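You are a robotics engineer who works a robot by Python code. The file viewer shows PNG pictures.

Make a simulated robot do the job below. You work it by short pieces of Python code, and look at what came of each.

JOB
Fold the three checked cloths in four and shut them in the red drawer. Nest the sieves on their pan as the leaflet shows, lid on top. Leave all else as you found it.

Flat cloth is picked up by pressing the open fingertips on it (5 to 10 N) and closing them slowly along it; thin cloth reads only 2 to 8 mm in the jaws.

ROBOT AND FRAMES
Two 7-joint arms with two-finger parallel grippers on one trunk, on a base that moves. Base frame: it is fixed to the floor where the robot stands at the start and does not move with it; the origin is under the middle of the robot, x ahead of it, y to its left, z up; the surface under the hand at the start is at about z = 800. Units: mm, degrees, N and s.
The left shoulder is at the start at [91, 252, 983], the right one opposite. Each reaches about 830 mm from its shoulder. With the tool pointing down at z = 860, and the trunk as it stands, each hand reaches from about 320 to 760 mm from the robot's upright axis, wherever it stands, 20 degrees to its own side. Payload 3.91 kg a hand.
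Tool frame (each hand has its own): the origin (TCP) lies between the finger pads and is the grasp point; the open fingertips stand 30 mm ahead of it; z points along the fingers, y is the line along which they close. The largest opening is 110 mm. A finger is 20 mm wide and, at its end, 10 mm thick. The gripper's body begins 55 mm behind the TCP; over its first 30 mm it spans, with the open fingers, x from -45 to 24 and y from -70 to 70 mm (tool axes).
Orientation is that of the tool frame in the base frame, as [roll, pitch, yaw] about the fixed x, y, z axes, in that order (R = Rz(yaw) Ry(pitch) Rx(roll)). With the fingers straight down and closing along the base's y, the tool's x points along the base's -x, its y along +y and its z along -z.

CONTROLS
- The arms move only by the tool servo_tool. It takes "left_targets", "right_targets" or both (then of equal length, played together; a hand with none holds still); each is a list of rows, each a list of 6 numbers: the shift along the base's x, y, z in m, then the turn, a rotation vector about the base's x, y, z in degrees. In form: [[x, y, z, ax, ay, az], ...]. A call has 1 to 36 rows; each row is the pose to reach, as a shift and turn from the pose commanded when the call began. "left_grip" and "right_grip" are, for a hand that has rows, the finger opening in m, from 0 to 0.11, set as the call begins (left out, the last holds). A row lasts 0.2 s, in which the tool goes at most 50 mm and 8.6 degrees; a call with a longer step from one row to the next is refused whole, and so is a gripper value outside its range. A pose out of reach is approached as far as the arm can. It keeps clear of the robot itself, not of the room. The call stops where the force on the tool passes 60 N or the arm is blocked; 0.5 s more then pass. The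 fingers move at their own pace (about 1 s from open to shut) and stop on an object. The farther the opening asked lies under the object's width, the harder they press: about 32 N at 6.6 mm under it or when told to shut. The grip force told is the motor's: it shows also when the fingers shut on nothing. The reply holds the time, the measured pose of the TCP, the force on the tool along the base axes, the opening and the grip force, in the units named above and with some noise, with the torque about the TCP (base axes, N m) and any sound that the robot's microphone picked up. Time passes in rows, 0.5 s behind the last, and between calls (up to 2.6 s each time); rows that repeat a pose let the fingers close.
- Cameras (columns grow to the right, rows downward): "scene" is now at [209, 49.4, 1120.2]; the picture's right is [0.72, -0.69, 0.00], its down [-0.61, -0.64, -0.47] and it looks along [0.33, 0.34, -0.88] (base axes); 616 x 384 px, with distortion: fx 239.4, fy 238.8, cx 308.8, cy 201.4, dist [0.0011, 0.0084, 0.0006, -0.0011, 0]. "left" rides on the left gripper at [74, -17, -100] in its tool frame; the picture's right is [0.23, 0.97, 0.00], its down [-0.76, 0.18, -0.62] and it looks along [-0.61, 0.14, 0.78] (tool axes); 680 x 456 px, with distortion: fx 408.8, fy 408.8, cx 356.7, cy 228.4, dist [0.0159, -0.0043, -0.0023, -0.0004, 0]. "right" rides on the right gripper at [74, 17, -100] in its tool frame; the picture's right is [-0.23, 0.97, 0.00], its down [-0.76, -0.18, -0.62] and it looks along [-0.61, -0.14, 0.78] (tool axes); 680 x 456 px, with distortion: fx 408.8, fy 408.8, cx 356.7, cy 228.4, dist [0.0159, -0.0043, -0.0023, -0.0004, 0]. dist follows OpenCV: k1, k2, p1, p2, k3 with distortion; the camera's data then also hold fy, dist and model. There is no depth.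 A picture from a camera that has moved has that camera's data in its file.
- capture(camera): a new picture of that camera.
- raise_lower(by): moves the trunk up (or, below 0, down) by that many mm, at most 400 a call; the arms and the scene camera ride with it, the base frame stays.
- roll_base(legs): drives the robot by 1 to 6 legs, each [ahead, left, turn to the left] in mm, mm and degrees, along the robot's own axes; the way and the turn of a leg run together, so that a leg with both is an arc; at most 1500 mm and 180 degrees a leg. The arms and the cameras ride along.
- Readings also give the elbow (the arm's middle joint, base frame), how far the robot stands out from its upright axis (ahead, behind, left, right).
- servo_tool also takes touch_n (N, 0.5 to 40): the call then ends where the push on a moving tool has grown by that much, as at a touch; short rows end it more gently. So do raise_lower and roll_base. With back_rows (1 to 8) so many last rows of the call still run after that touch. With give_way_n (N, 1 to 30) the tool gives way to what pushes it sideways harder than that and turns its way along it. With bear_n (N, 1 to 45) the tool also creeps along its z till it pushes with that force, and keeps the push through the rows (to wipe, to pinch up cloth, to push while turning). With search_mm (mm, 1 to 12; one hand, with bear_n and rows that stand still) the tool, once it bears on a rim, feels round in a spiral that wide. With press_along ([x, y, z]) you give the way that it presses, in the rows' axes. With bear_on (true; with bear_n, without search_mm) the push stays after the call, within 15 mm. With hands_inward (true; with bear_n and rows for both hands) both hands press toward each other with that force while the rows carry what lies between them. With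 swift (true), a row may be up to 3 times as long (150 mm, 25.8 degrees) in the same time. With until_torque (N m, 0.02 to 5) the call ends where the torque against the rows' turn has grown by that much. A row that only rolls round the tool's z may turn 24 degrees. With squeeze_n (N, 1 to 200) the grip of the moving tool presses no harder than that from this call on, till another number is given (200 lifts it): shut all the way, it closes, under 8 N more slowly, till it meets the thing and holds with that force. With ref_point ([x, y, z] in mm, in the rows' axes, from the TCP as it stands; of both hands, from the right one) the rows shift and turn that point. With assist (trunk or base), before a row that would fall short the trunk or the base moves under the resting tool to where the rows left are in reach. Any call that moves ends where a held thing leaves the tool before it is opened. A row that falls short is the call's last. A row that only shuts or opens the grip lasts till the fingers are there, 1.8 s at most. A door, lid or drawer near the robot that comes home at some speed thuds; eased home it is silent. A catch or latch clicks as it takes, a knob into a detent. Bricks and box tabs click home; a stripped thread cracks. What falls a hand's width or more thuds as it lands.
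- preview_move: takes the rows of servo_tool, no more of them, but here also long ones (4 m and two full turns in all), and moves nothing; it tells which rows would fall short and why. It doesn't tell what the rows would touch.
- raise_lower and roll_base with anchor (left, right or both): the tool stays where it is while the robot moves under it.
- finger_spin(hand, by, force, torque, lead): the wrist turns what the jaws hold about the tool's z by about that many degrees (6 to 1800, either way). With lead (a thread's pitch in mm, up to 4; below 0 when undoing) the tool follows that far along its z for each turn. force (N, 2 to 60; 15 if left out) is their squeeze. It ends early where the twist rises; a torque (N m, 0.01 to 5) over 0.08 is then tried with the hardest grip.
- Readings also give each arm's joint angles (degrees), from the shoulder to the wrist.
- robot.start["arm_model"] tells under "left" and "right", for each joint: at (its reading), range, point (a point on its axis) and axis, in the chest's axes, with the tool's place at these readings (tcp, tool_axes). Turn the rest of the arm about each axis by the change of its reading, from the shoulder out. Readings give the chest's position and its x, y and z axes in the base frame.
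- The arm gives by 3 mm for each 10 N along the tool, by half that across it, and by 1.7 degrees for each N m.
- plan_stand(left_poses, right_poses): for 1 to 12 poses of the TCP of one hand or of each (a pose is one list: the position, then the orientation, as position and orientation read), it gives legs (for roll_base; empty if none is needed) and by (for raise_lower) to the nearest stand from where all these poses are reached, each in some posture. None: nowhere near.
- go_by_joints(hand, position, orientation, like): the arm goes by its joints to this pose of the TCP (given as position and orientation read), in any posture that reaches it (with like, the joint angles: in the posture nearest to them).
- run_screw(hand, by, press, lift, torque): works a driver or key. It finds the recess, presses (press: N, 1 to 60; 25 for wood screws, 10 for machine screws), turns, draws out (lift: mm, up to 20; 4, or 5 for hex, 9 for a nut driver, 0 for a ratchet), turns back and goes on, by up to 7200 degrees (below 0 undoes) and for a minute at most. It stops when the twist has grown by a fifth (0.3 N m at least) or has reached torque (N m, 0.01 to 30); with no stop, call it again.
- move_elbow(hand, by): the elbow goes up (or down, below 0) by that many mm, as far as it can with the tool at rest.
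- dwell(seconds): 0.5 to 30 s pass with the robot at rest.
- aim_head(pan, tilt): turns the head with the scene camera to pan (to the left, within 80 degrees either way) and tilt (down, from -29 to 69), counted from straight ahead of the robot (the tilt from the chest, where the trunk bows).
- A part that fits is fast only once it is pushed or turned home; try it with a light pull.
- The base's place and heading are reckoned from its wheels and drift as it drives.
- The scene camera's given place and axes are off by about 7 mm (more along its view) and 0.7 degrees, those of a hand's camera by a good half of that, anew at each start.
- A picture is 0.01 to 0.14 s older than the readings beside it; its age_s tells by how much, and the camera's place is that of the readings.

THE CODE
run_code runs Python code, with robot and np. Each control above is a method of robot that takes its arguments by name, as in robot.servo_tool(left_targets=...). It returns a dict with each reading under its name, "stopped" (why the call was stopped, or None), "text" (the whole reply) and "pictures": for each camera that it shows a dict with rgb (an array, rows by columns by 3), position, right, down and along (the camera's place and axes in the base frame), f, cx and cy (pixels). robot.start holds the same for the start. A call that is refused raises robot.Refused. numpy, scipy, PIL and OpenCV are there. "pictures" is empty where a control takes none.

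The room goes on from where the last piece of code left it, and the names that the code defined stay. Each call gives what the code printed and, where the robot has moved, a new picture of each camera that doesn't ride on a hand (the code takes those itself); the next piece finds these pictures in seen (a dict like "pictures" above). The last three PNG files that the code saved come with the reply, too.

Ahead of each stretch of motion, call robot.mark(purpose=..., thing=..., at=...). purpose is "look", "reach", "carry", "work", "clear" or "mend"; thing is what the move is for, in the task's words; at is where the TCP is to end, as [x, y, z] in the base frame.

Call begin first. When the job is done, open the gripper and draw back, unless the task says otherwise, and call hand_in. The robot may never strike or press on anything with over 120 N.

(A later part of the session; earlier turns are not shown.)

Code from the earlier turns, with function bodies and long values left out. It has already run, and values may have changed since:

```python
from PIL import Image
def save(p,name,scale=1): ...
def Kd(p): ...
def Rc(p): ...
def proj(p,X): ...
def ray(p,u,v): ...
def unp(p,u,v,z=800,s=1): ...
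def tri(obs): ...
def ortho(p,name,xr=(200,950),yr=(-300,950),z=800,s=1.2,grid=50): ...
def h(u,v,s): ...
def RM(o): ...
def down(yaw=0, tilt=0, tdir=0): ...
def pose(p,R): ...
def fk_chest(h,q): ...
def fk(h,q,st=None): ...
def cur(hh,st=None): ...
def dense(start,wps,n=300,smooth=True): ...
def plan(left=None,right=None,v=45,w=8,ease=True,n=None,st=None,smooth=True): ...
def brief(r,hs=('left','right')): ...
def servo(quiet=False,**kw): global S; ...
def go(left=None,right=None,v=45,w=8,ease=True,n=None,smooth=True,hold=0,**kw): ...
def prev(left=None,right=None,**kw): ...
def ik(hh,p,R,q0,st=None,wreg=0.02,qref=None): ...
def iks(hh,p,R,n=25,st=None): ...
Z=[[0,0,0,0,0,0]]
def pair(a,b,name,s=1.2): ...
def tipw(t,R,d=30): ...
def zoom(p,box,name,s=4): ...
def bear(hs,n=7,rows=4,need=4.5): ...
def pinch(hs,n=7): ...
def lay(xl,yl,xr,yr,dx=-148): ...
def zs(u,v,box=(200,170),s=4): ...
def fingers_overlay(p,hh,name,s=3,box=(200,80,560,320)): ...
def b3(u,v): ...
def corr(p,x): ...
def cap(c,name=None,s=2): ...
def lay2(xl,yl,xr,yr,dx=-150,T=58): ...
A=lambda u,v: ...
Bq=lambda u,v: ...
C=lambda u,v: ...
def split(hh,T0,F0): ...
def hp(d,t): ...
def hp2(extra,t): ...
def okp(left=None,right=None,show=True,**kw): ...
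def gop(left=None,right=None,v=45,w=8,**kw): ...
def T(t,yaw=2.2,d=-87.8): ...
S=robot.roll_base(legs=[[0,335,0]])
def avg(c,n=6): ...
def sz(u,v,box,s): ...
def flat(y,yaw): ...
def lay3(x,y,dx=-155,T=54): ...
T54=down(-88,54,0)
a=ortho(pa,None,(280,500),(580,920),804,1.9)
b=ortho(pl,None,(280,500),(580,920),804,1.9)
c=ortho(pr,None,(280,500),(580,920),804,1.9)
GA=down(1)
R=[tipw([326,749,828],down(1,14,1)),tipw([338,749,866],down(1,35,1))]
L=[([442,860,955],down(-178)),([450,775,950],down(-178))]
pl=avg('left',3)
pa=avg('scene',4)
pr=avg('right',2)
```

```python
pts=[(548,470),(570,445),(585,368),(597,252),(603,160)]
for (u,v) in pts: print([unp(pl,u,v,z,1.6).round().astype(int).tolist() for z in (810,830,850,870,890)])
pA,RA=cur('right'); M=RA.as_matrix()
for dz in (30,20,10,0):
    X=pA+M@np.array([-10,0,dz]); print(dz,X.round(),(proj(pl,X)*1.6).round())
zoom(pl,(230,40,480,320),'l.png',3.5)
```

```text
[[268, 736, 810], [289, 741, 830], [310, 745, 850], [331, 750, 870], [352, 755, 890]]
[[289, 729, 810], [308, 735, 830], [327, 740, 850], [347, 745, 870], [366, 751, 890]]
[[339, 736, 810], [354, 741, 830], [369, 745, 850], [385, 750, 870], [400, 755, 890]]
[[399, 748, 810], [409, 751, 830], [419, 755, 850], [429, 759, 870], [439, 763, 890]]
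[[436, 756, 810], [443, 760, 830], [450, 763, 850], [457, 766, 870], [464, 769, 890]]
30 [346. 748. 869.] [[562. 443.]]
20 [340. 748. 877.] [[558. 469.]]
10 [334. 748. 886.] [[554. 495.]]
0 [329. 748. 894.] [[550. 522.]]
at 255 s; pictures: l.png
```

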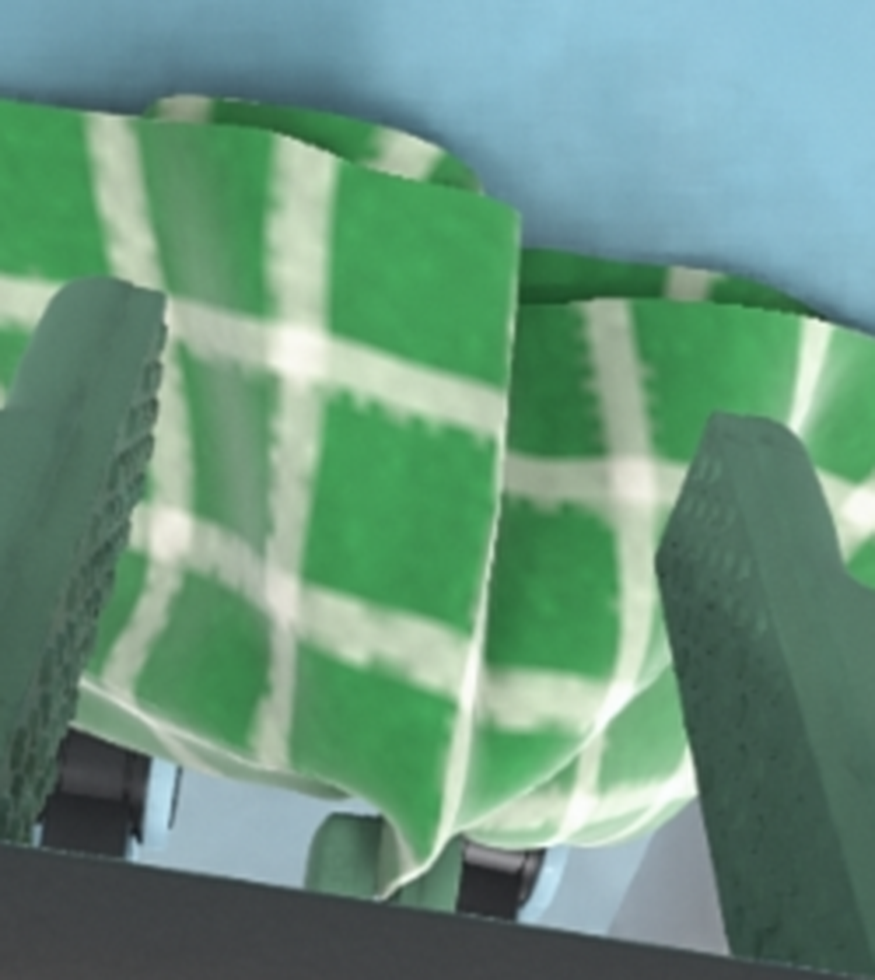

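```python
robot.mark(purpose='reach',thing='green checked cloth (grip the ridge)',at=[399,752,860])
GB=down(-178)
gop(left=[([412,756,925],GB),([400,752,892],GB),([399,752,860],GB)],v=25,left_grip=.084)
p1=avg('left',2)
servo(left_targets=Z,left_grip=0)
p2=avg('left',2); pair(p1,p2,'b.png'); pr=cap('right','r.png',1.2)
```

```text
t=256.3 stopped=None
 left p=[399.3, 752.0, 860.8] o=[179.8, 0.1, 1.6] F=[-0.4, -0.3, 0.0] w=83.6 gf=0.0 q=[121, 9, -117, 76, 103, -66, -116]
 left joints allow a turn about the tool's z of: [50.0, -300.0]
t=258.6 stopped=None
 left p=[399.3, 752.3, 859.8] o=[179.9, 0.1, 1.6] F=[-0.5, -0.3, 0.0] w=4.1 gf=32.9 q=[121, 9, -117, 76, 102, -66, -116]
 left joints allow a turn about the tool's z of: [50.0, -300.0]
at 259 s; pictures: scene, b.png, r.png
```

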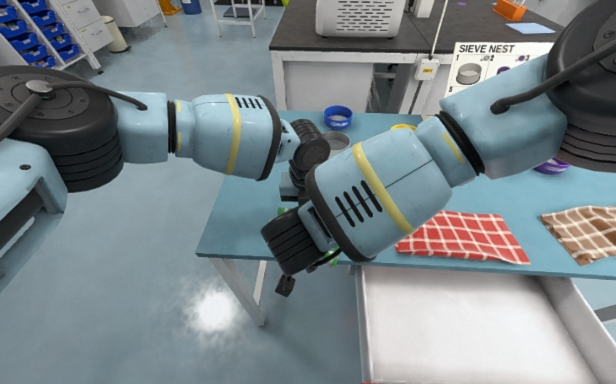

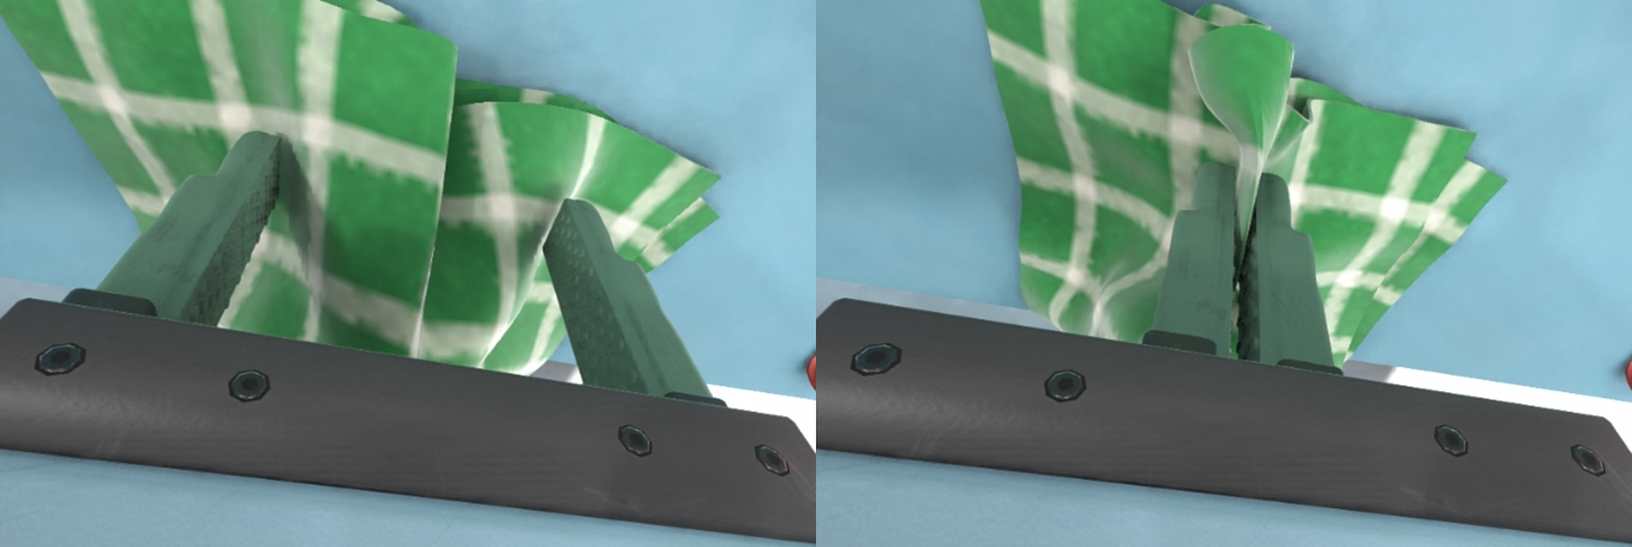

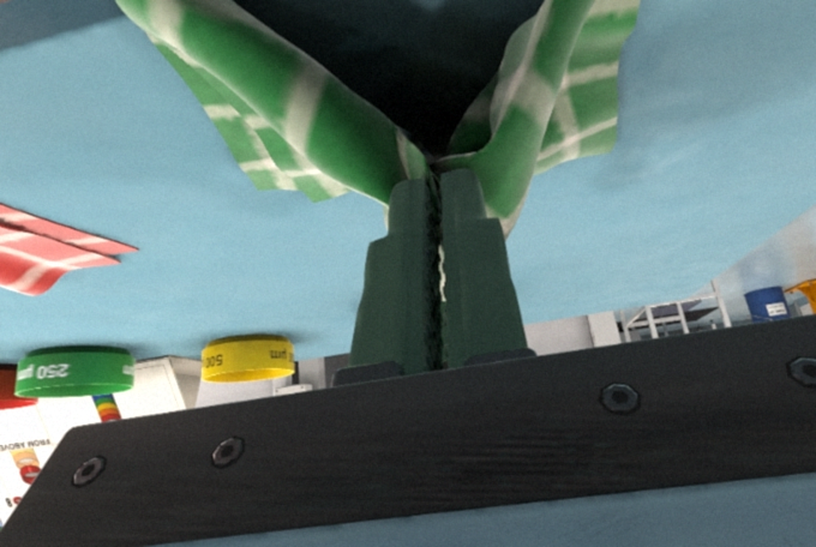

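```python
robot.mark(purpose='work',thing='green checked cloth (second fold)',at=[399,752,965])
up=[[0,0,z,0,0,0] for z in (.012,.036,.062,.088,.105)]
servo(left_targets=up,right_targets=up)
pl=avg('left',2); pr=avg('right',2); pair(pl,pr,'b.png'); pa=avg('scene',3); zoom(pa,(220,150,400,290),'s.png',5)
```

```text
t=260.1 stopped=None
 left p=[398.8, 751.7, 965.1] o=[179.9, 0.2, 1.7] F=[-0.3, -0.2, 0.0] w=4.1 gf=32.1 q=[130, 11, -112, 79, 109, -75, -116]
 right p=[319.7, 747.9, 993.0] o=[-179.6, 35.0, -178.7] F=[0.5, 0.7, 0.6] w=3.2 gf=31.8 q=[147, 0, -119, 111, -104, 64, -66]
 left joints allow a turn about the tool's z of: [50.0, -300.0] | right joints allow a turn about the tool's z of: [270.0, -110.0]
at 261 s; pictures: scene, b.png, s.png
```

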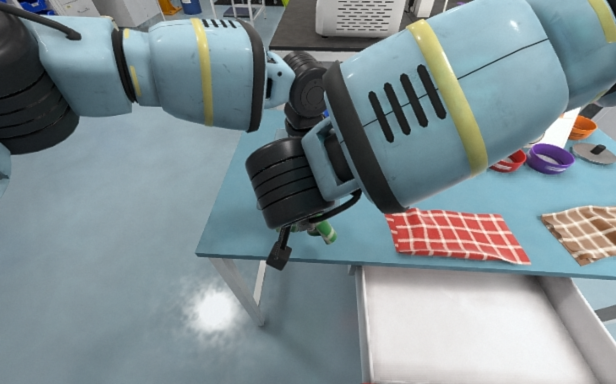

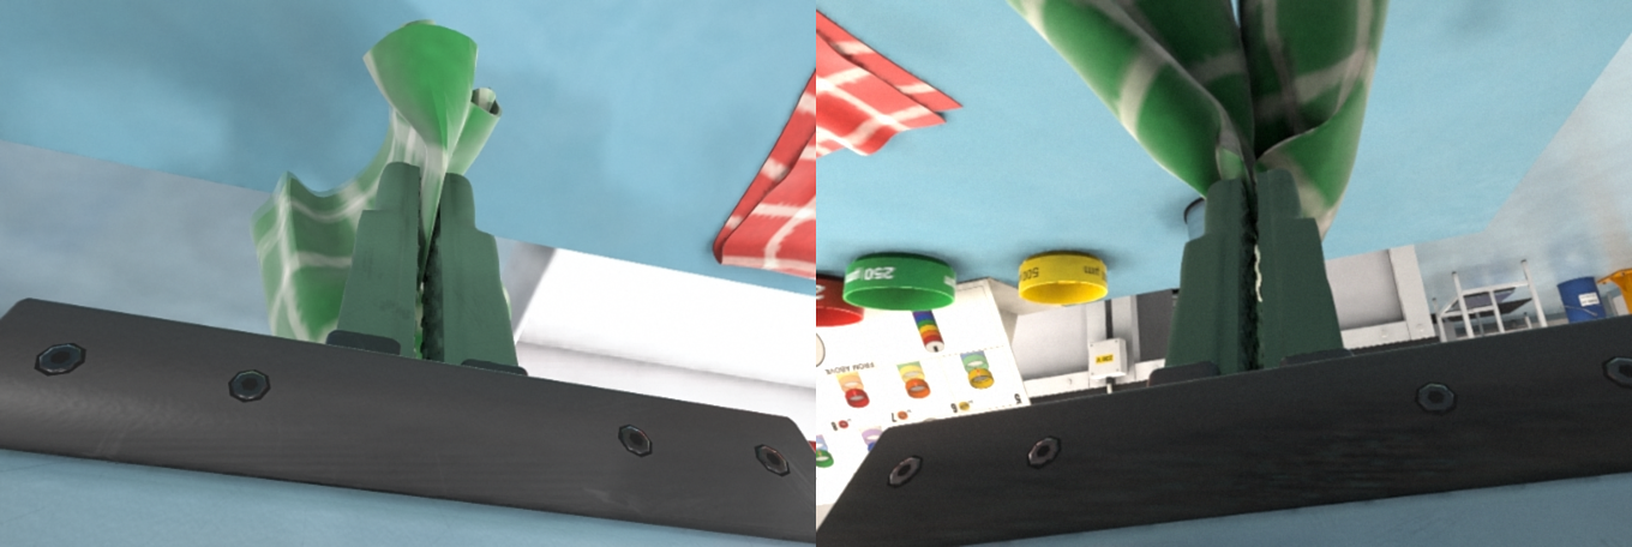

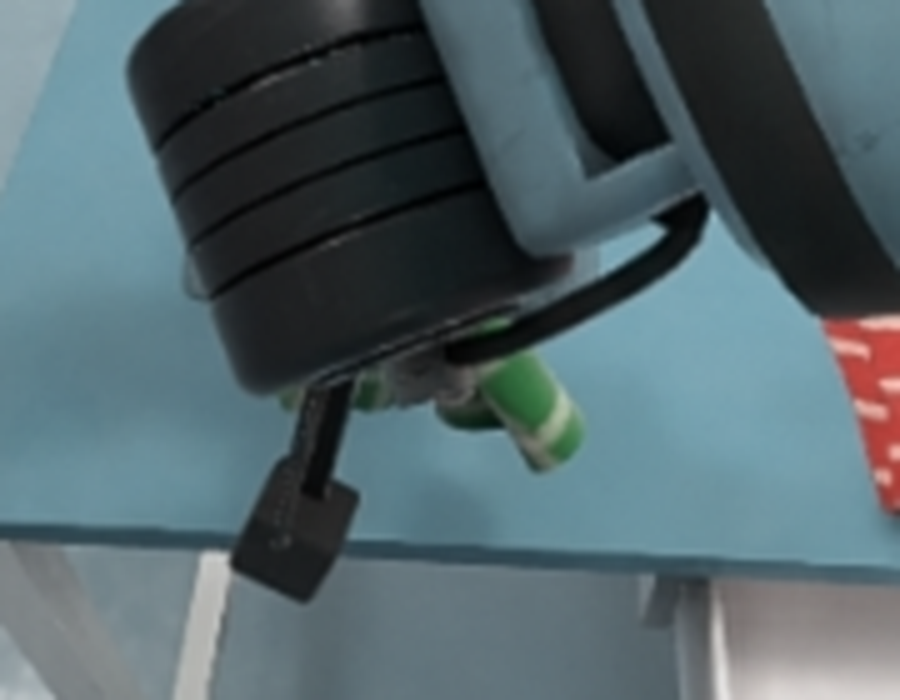

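```python
robot.mark(purpose='clear',thing='green checked cloth',at=[370,430,960])
pA,RA=cur('right'); zt=RA.as_matrix()[:,2]
go(right=[(pA-3*zt,RA),(pA-40*zt,RA)],n=4,right_grip=.025,quiet=True)
gop(right=[([290,660,1030],down(0,25,0)),([370,430,960],down(-20))],right_grip=.062)
pl=avg('left',2); pr=avg('right',2); pair(pl,pr,'b.png'); pa=avg('scene',6); zoom(pa,(240,140,380,260),'s.png',7)
```

```text
t=264.4 stopped=None
 right p=[369.7, 429.8, 959.8] o=[179.9, -0.2, 159.7] F=[-0.1, 0.0, 0.3] w=62.2 gf=0.1 q=[140, 47, -124, 100, -75, 72, -113]
 right joints allow a turn about the tool's z of: [290.0, -60.0]
at 265 s; pictures: scene, b.png, s.png
```

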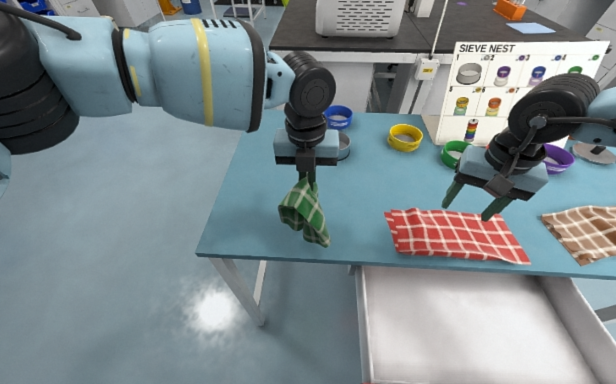

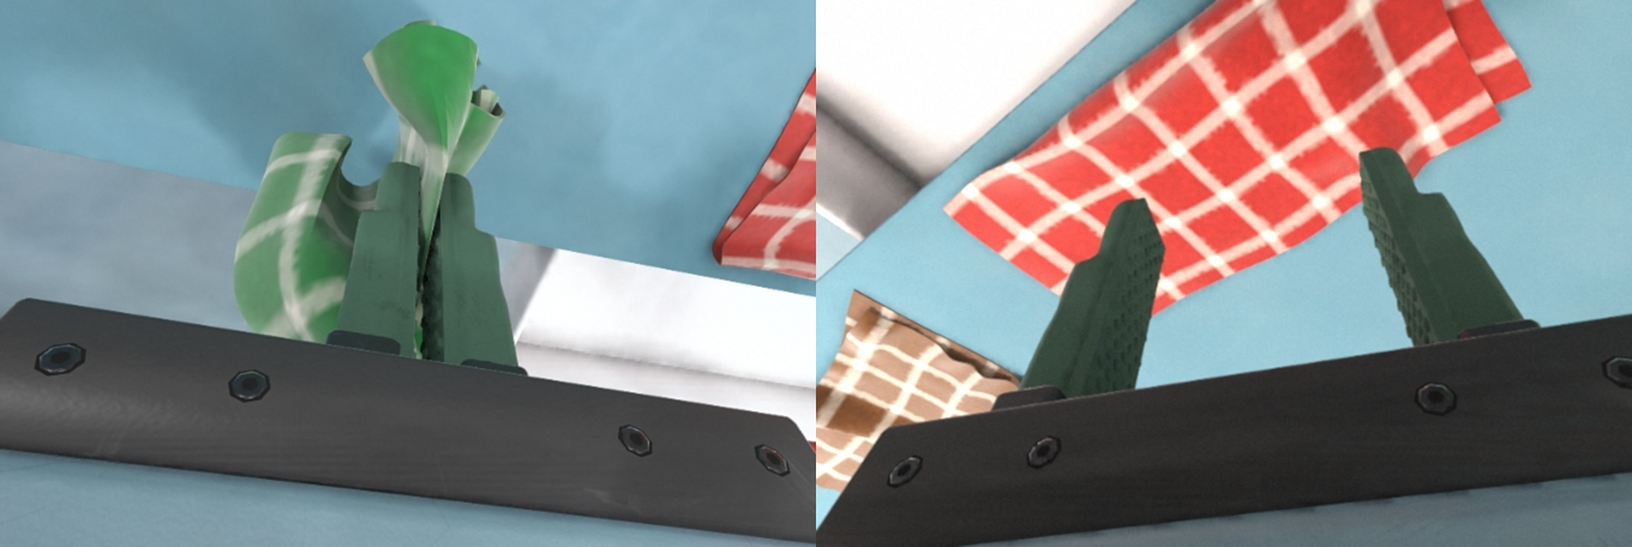

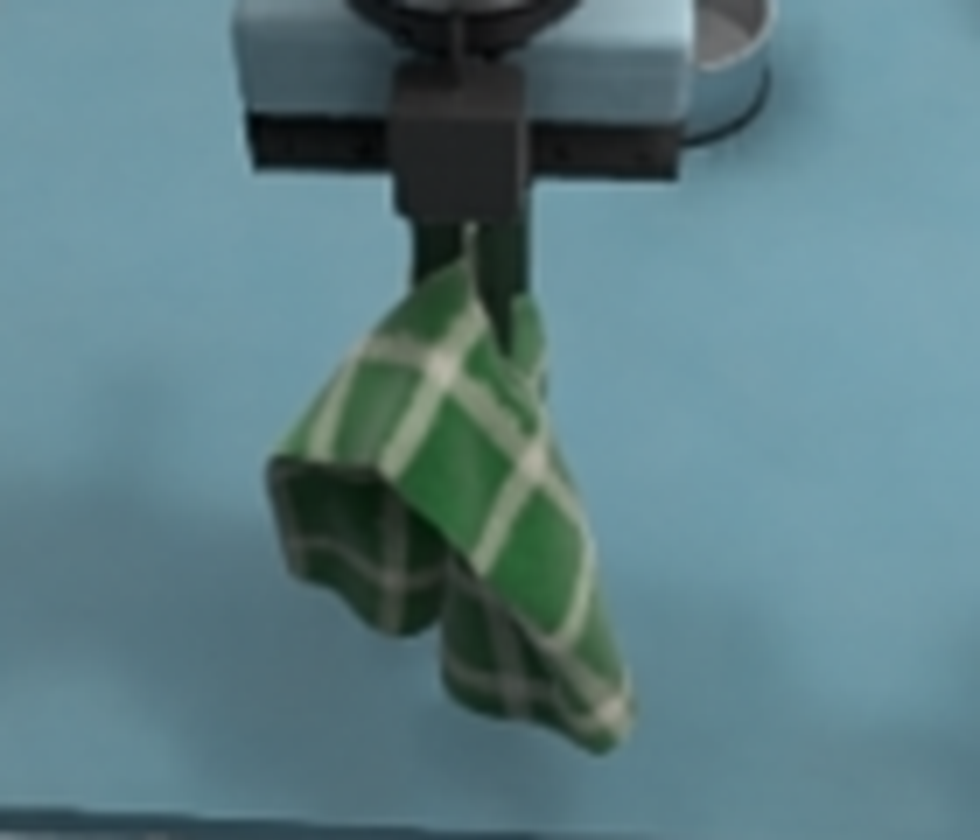

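```python
robot.mark(purpose='carry',thing='green checked cloth',at=[204,205,865])
gop(left=[([335,720,985],down(-125)),([255,640,985],down(-60)),([208,560,975],down(2))],v=35,w=8)
S=robot.roll_base(legs=[[0,-335,0]]); print([l for l in S['text'].split('\n') if l.startswith('robot x')])
gop(left=[tipw([204,200,830],T(0))],v=35)
pl=avg('left',2); save(pl,'l.png',1.3); pa=avg('scene',4); zoom(pa,(290,240,470,384),'s.png',5.5)
```

```text
left hand would fall short: row 24 (row 24: joint 7 at its end (1 is at the shoulder); short by 2.0 mm and 85.0 degrees; another posture of the arm reaches the last pose; with assist the robot looks for a place from which the rows are in reach)
Traceback (most recent call last):
  File "code110", line 2, in <module>
    gop(left=[([335,720,985],down(-125)),([255,640,985],down(-60)),([208,560,975],down(2))],v=35,w=8)
    ~~~^^^^^^^^^^^^^^^^^^^^^^^^^^^^^^^^^^^^^^^^^^^^^^^^^^^^^^^^^^^^^^^^^^^^^^^^^^^^^^^^^^^^^^^^^^^^^^
  File "code70", line 8, in gop
    raise RuntimeError('path not clear')
RuntimeError: path not clear
at 265 s; pictures: scene
```

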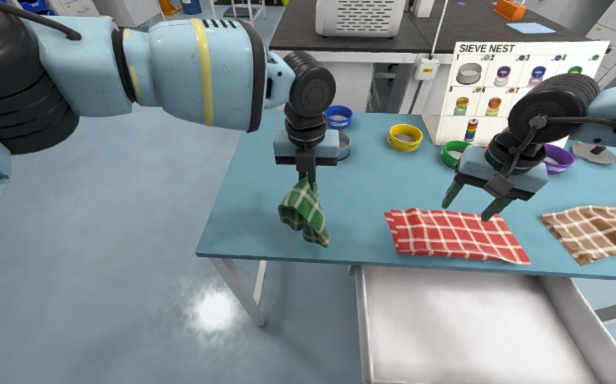

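```python
gop(left=[([335,720,985],down(-125)),([255,640,985],down(-62)),([208,560,975],down(-7))],v=35,w=8)
S=robot.roll_base(legs=[[0,-335,0]]); print([l for l in S['text'].split('\n') if l.startswith('robot x')])
gop(left=[tipw([204,200,830],T(0))],v=35)
pl=avg('left',2); save(pl,'l.png',1.3); pa=avg('scene',4); zoom(pa,(290,240,470,384),'s.png',5.5)
```

```text
t=270.7 stopped=None
 left p=[207.8, 559.8, 974.9] o=[-179.8, 0.0, 172.9] F=[-0.5, -0.1, 0.0] w=4.1 gf=32.4 q=[117, -12, -89, 88, 92, -90, 93]
 left joints allow a turn about the tool's z of: [260.0, -80.0]
['robot x, y, heading: [-144.4, 377.9, 0.2]']
t=276.0 stopped=None
 left p=[203.5, 199.4, 860.1] o=[179.9, 0.3, -177.8] F=[-0.3, -0.2, 0.0] w=4.1 gf=32.2 q=[107, -17, -100, 80, 82, -82, 101]
 left joints allow a turn about the tool's z of: [60.0, -70.0]
at 276 s; pictures: scene, l.png, s.png
```

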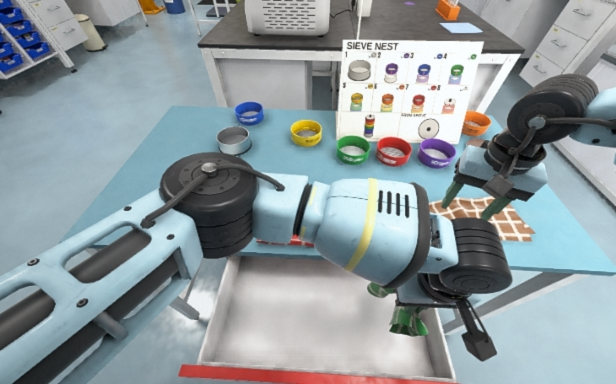

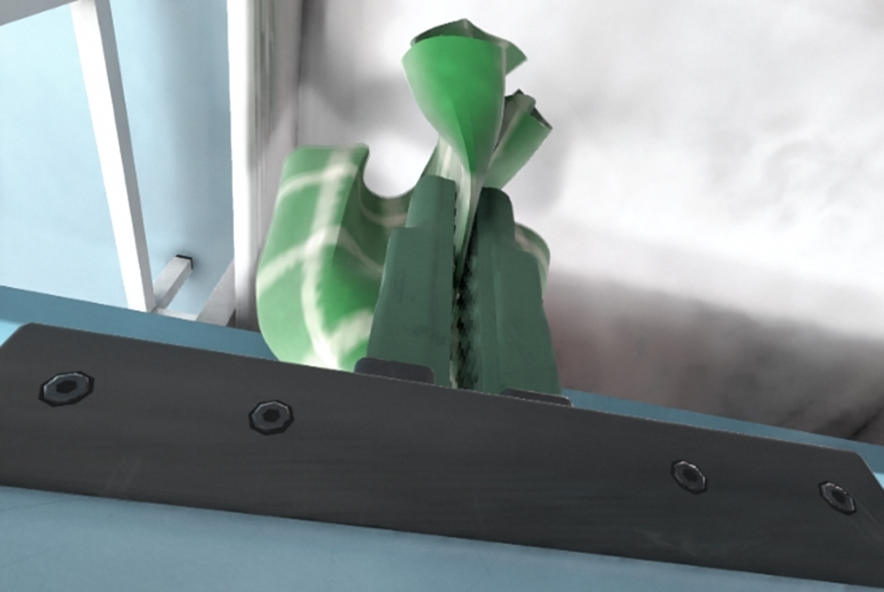

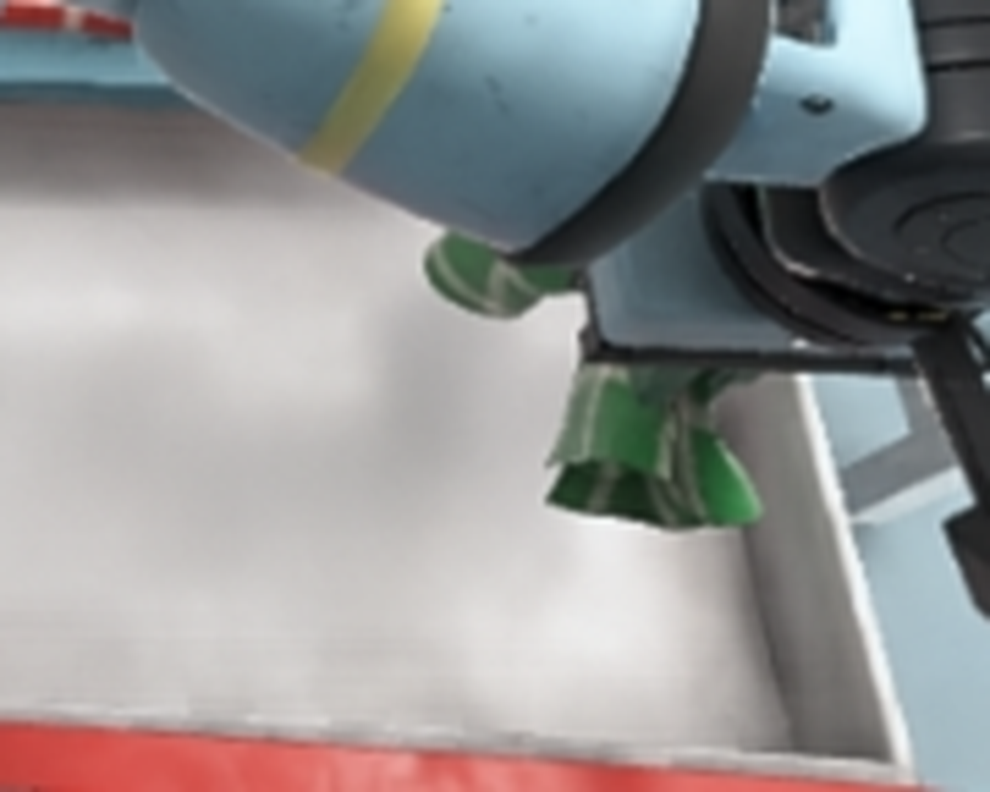

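```python
robot.mark(purpose='work',thing='green checked cloth (second fold, into the red drawer)',at=[210,446,720])
wb=[tipw([204,215,790],T(10)),tipw([206,275,745],T(28)),tipw([208,355,713],T(44)),tipw([210,422,700],T(50))]
gop(left=wb,v=25,w=6)
pa=avg('scene',6); ortho(pa,'o.png',(80,350),(230,520),685,3.5); pl=avg('left',2); save(pl,'l.png',1.3)
```

```text
t=279.8 stopped=None
 left p=[209.4, 445.1, 719.2] o=[-130.0, 0.0, -178.1] F=[-1.9, -1.0, 1.0] w=4.1 gf=31.6 q=[98, 38, -129, 108, 68, 0, 77]
 left joints allow a turn about the tool's z of: [360.0, -190.0]
at 280 s; pictures: scene, o.png, l.png
```

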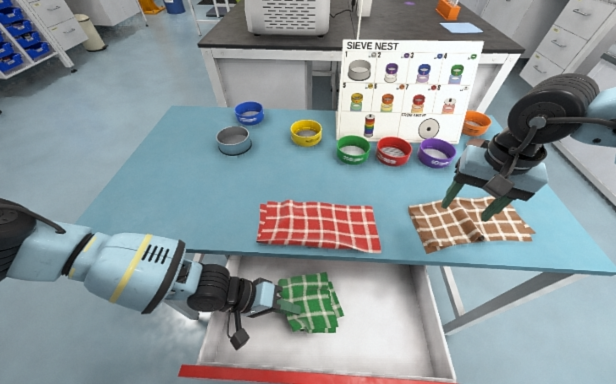

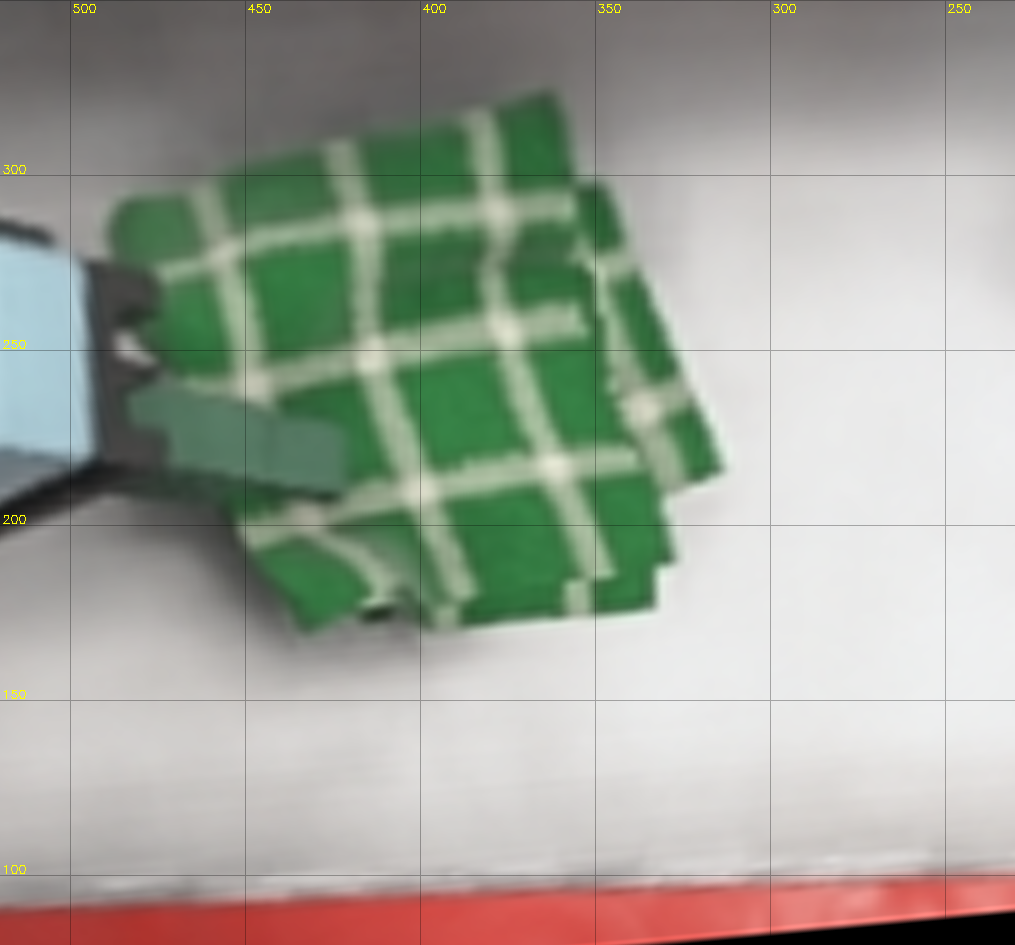

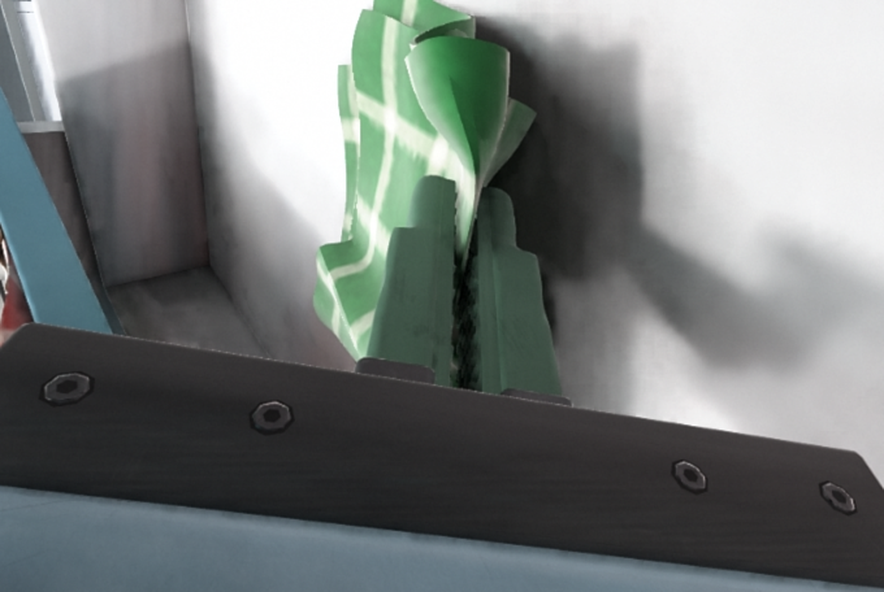

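```python
robot.mark(purpose='clear',thing='green checked cloth',at=[230,540,900])
go(left=[tipw([210,423,700],T(50)),tipw([210,440,706],T(48)),tipw([210,464,730],T(42))],n=7,left_grip=.022,quiet=True)
gop(left=[tipw([210,485,790],T(30)),tipw([240,560,890],down(-40,10,-88))],left_grip=.055)
pa=avg('scene',6); ortho(pa,'o.png',(80,350),(230,520),685,3.5); pl=avg('left',2); save(pl,'l.png',1.3)
```

```text
t=283.9 stopped=None
 left p=[240.2, 565.9, 919.8] o=[-172.5, 6.5, 140.3] F=[-0.6, -0.1, 0.0] w=55.1 gf=0.0 q=[138, 49, -125, 129, 93, -58, 34]
 left joints allow a turn about the tool's z of: [200.0, -140.0]
at 284 s; pictures: scene, o.png, l.png
```

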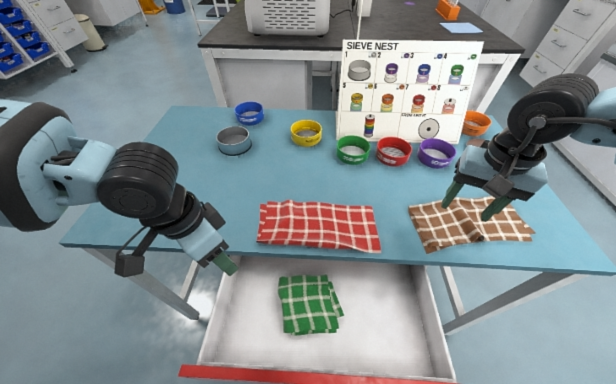

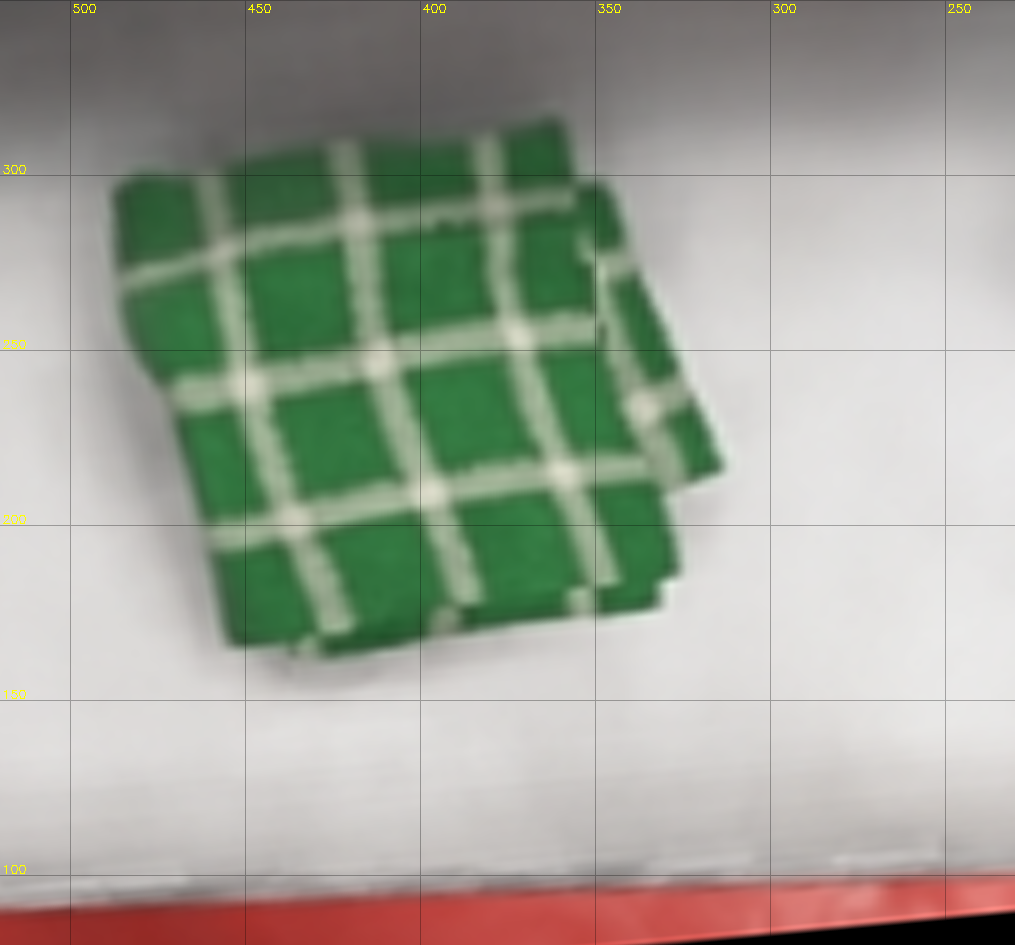

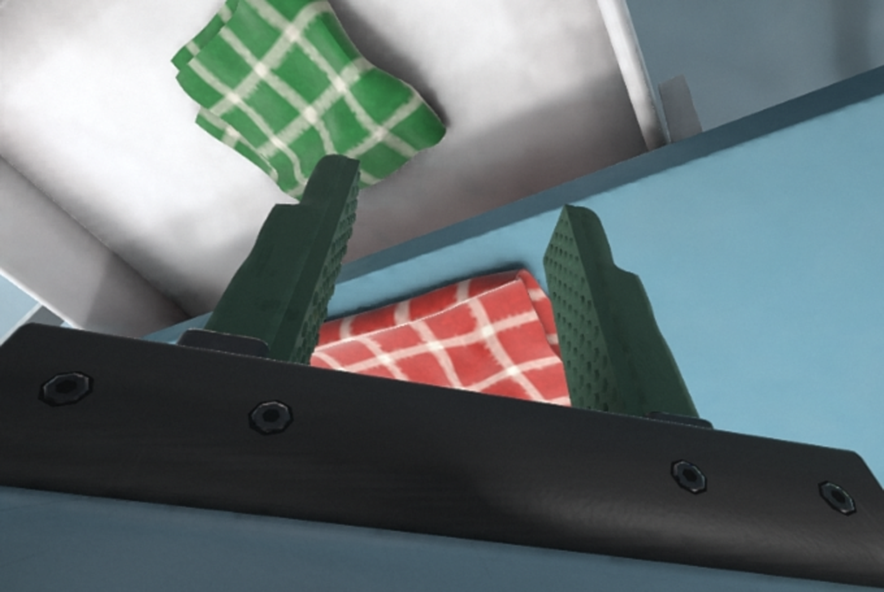

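```python
robot.mark(purpose='reach',thing='red checked cloth (second fold)',at=[355,392,905])
L=[([300,480,925],down(-18,4,-88)),([355,392,905],down(2))]
R=[([405,150,958],down(-100)),([450,215,955],down(-178))]
gop(left=L,right=R,left_grip=.062,right_grip=.084)
pa=avg('scene',6); pl=avg('left',3); pr=avg('right',3)
a=ortho(pa,None,(290,510),(210,570),804,1.8); b=ortho(pl,None,(290,510),(210,570),804,1.8); c=ortho(pr,None,(290,510),(210,570),804,1.8)
Image.fromarray(np.hstack([b,a,c])).save('o.png'); pair(pl,pr,'b.png')
```

```text
t=288.6 stopped=None
 left p=[355.2, 390.9, 904.7] o=[180.0, 0.1, -178.0] F=[-0.5, -0.1, 0.0] w=62.1 gf=0.0 q=[129, 8, -119, 87, 107, -65, 74]
 right p=[449.8, 215.3, 954.9] o=[179.8, 0.0, 1.9] F=[0.2, -0.1, 0.5] w=84.3 gf=0.0 q=[135, 21, -126, 76, -64, 69, 43]
 left joints allow a turn about the tool's z of: [240.0, -110.0] | right joints allow a turn about the tool's z of: [140.0, -210.0]
at 289 s; pictures: scene, o.png, b.png
```

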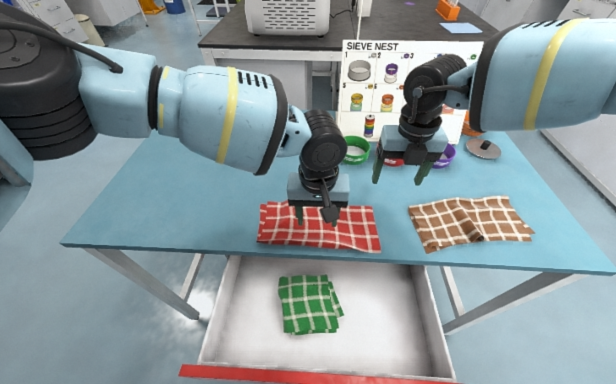

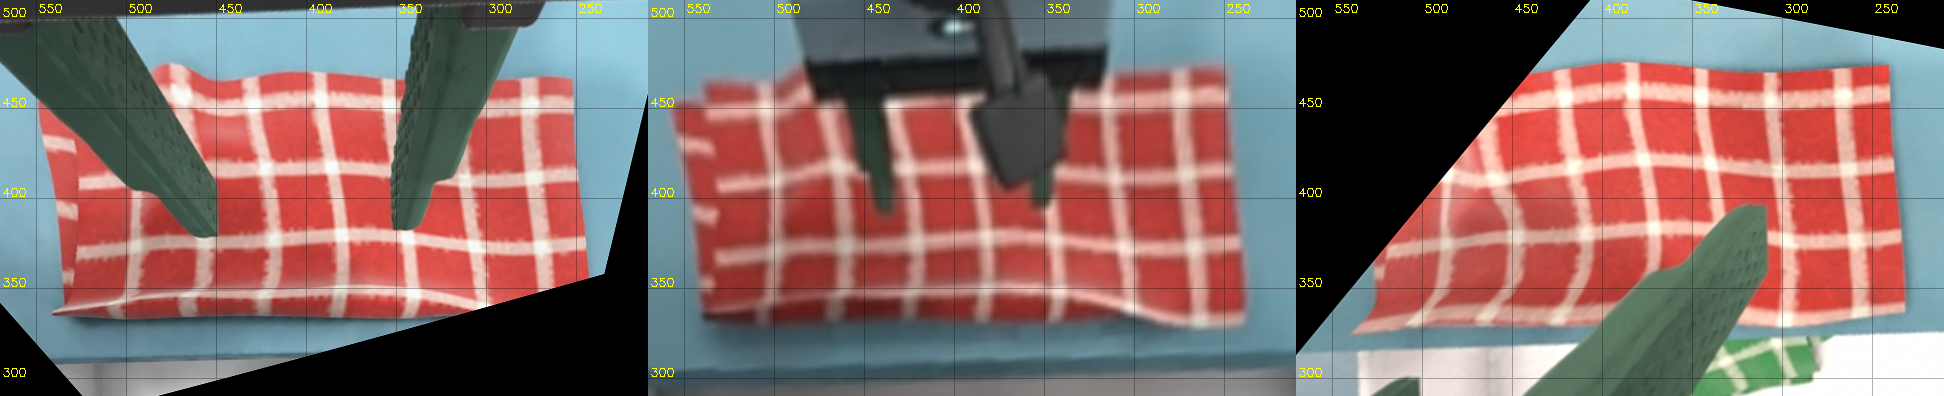

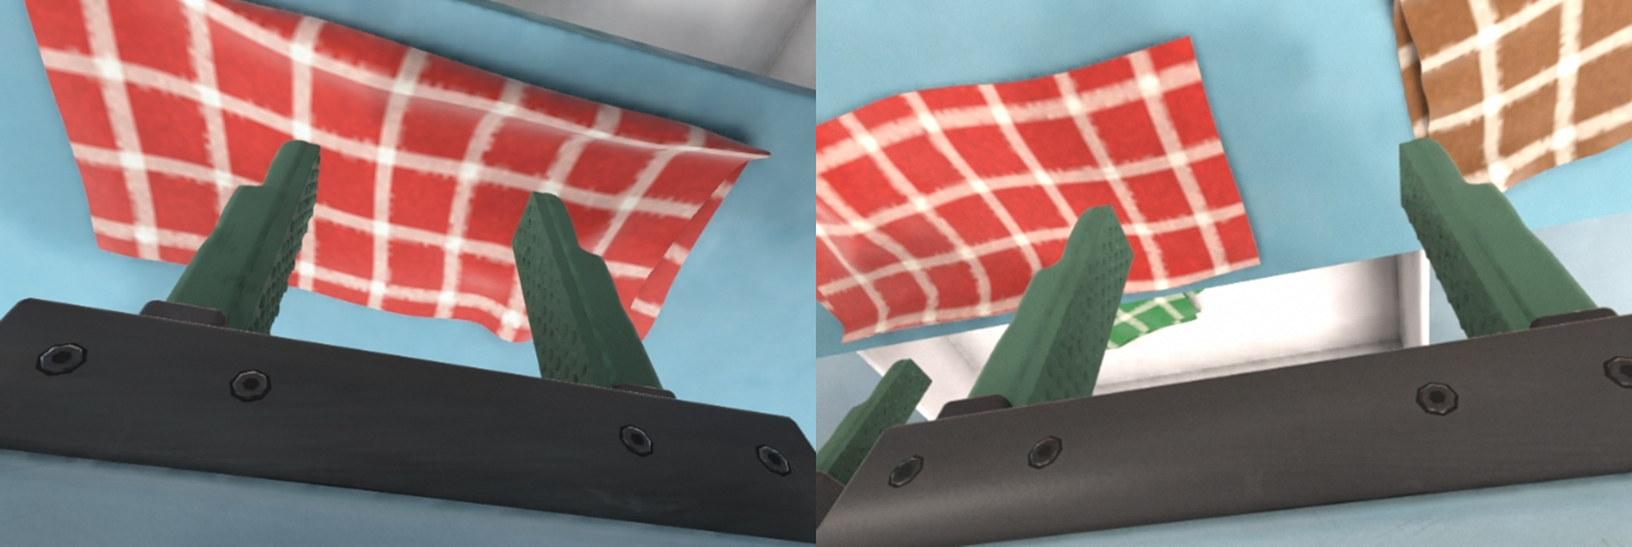

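```python
GA=down(2)
gop(left=[([347,388,865],GA),([344,387,836],GA)],v=35,left_grip=.062,quiet=True)
if bear(['left'],7): pinch(['left'])
pl=avg('left',2); pr=avg('right',2); pair(pl,pr,'b.png')
```

```text
bear [9.1] [830.3]
t=296.2 stopped=None
 left p=[344.3, 387.3, 830.3] o=[179.9, 0.3, -178.3] F=[0.7, 0.6, 7.0] w=7.8 gf=12.6 q=[122, 5, -123, 86, 101, -58, 77]
 left joints allow a turn about the tool's z of: [250.0, -100.0]
at 296 s; pictures: scene, b.png
```

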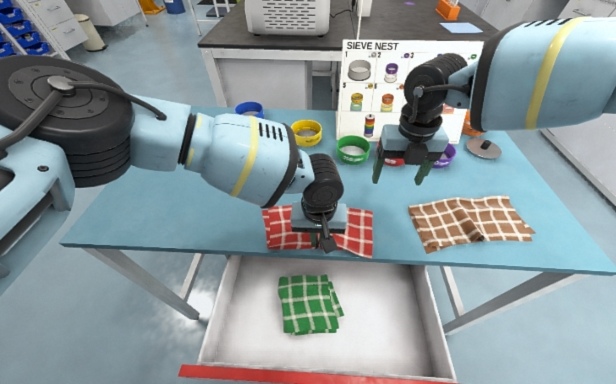

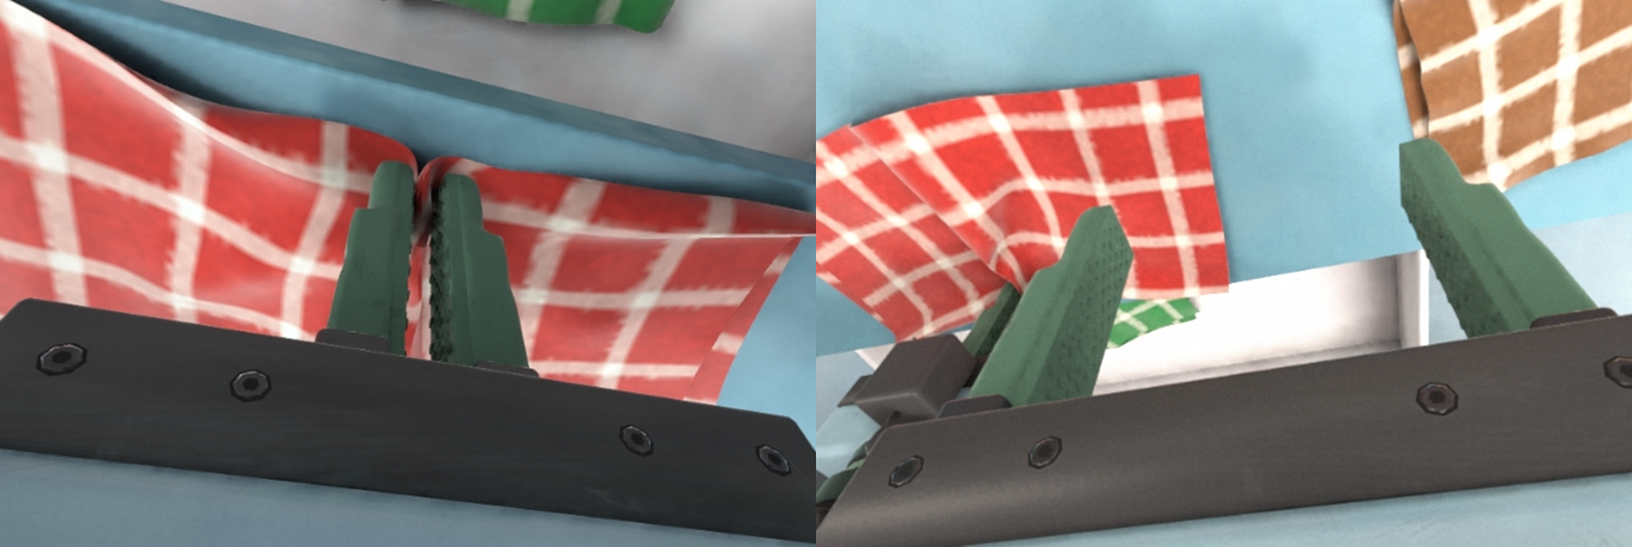

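```python
robot.mark(purpose='work',thing='red checked cloth (raise the ridge of the second fold)',at=[338,387,888])
L=[tipw([348,387,828],down(2,18,2)),tipw([360,387,868],down(2,45,2))]
R=[([455,280,955],down(-178)),([460,362,950],down(-178))]
gop(left=L,right=R,v=30,w=7,left_grip=0)
pr=avg('right',3); save(pr,'r.png',1.6); pl=avg('left',2); save(pl,'l.png',1.2)
pA,RA=cur('left'); M=RA.as_matrix()
for dz in (30,20,10,0):
    X=pA+M@np.array([-10,0,dz]); print(dz,X.round(),(proj(pr,X)*1.6).round())
```

```text
t=298.2 stopped=None
 left p=[337.7, 386.0, 886.3] o=[-179.4, 44.8, -177.7] F=[-0.9, -1.4, 0.8] w=3.2 gf=32.2 q=[132, 0, -130, 113, 46, -71, 133]
 right p=[460.2, 362.8, 949.5] o=[-179.7, 0.0, 2.0] F=[0.1, -0.1, 0.4] w=84.3 gf=0.1 q=[128, -1, -120, 55, -61, 74, 46]
 left joints allow a turn about the tool's z of: [50.0, -140.0] | right joints allow a turn about the tool's z of: [130.0, -220.0]
30 [366. 387. 872.] [[570. 434.]]
20 [359. 387. 879.] [[574. 461.]]
10 [352. 386. 886.] [[578. 488.]]
0 [345. 386. 893.] [[582. 515.]]
at 298 s; pictures: scene, r.png, l.png
```

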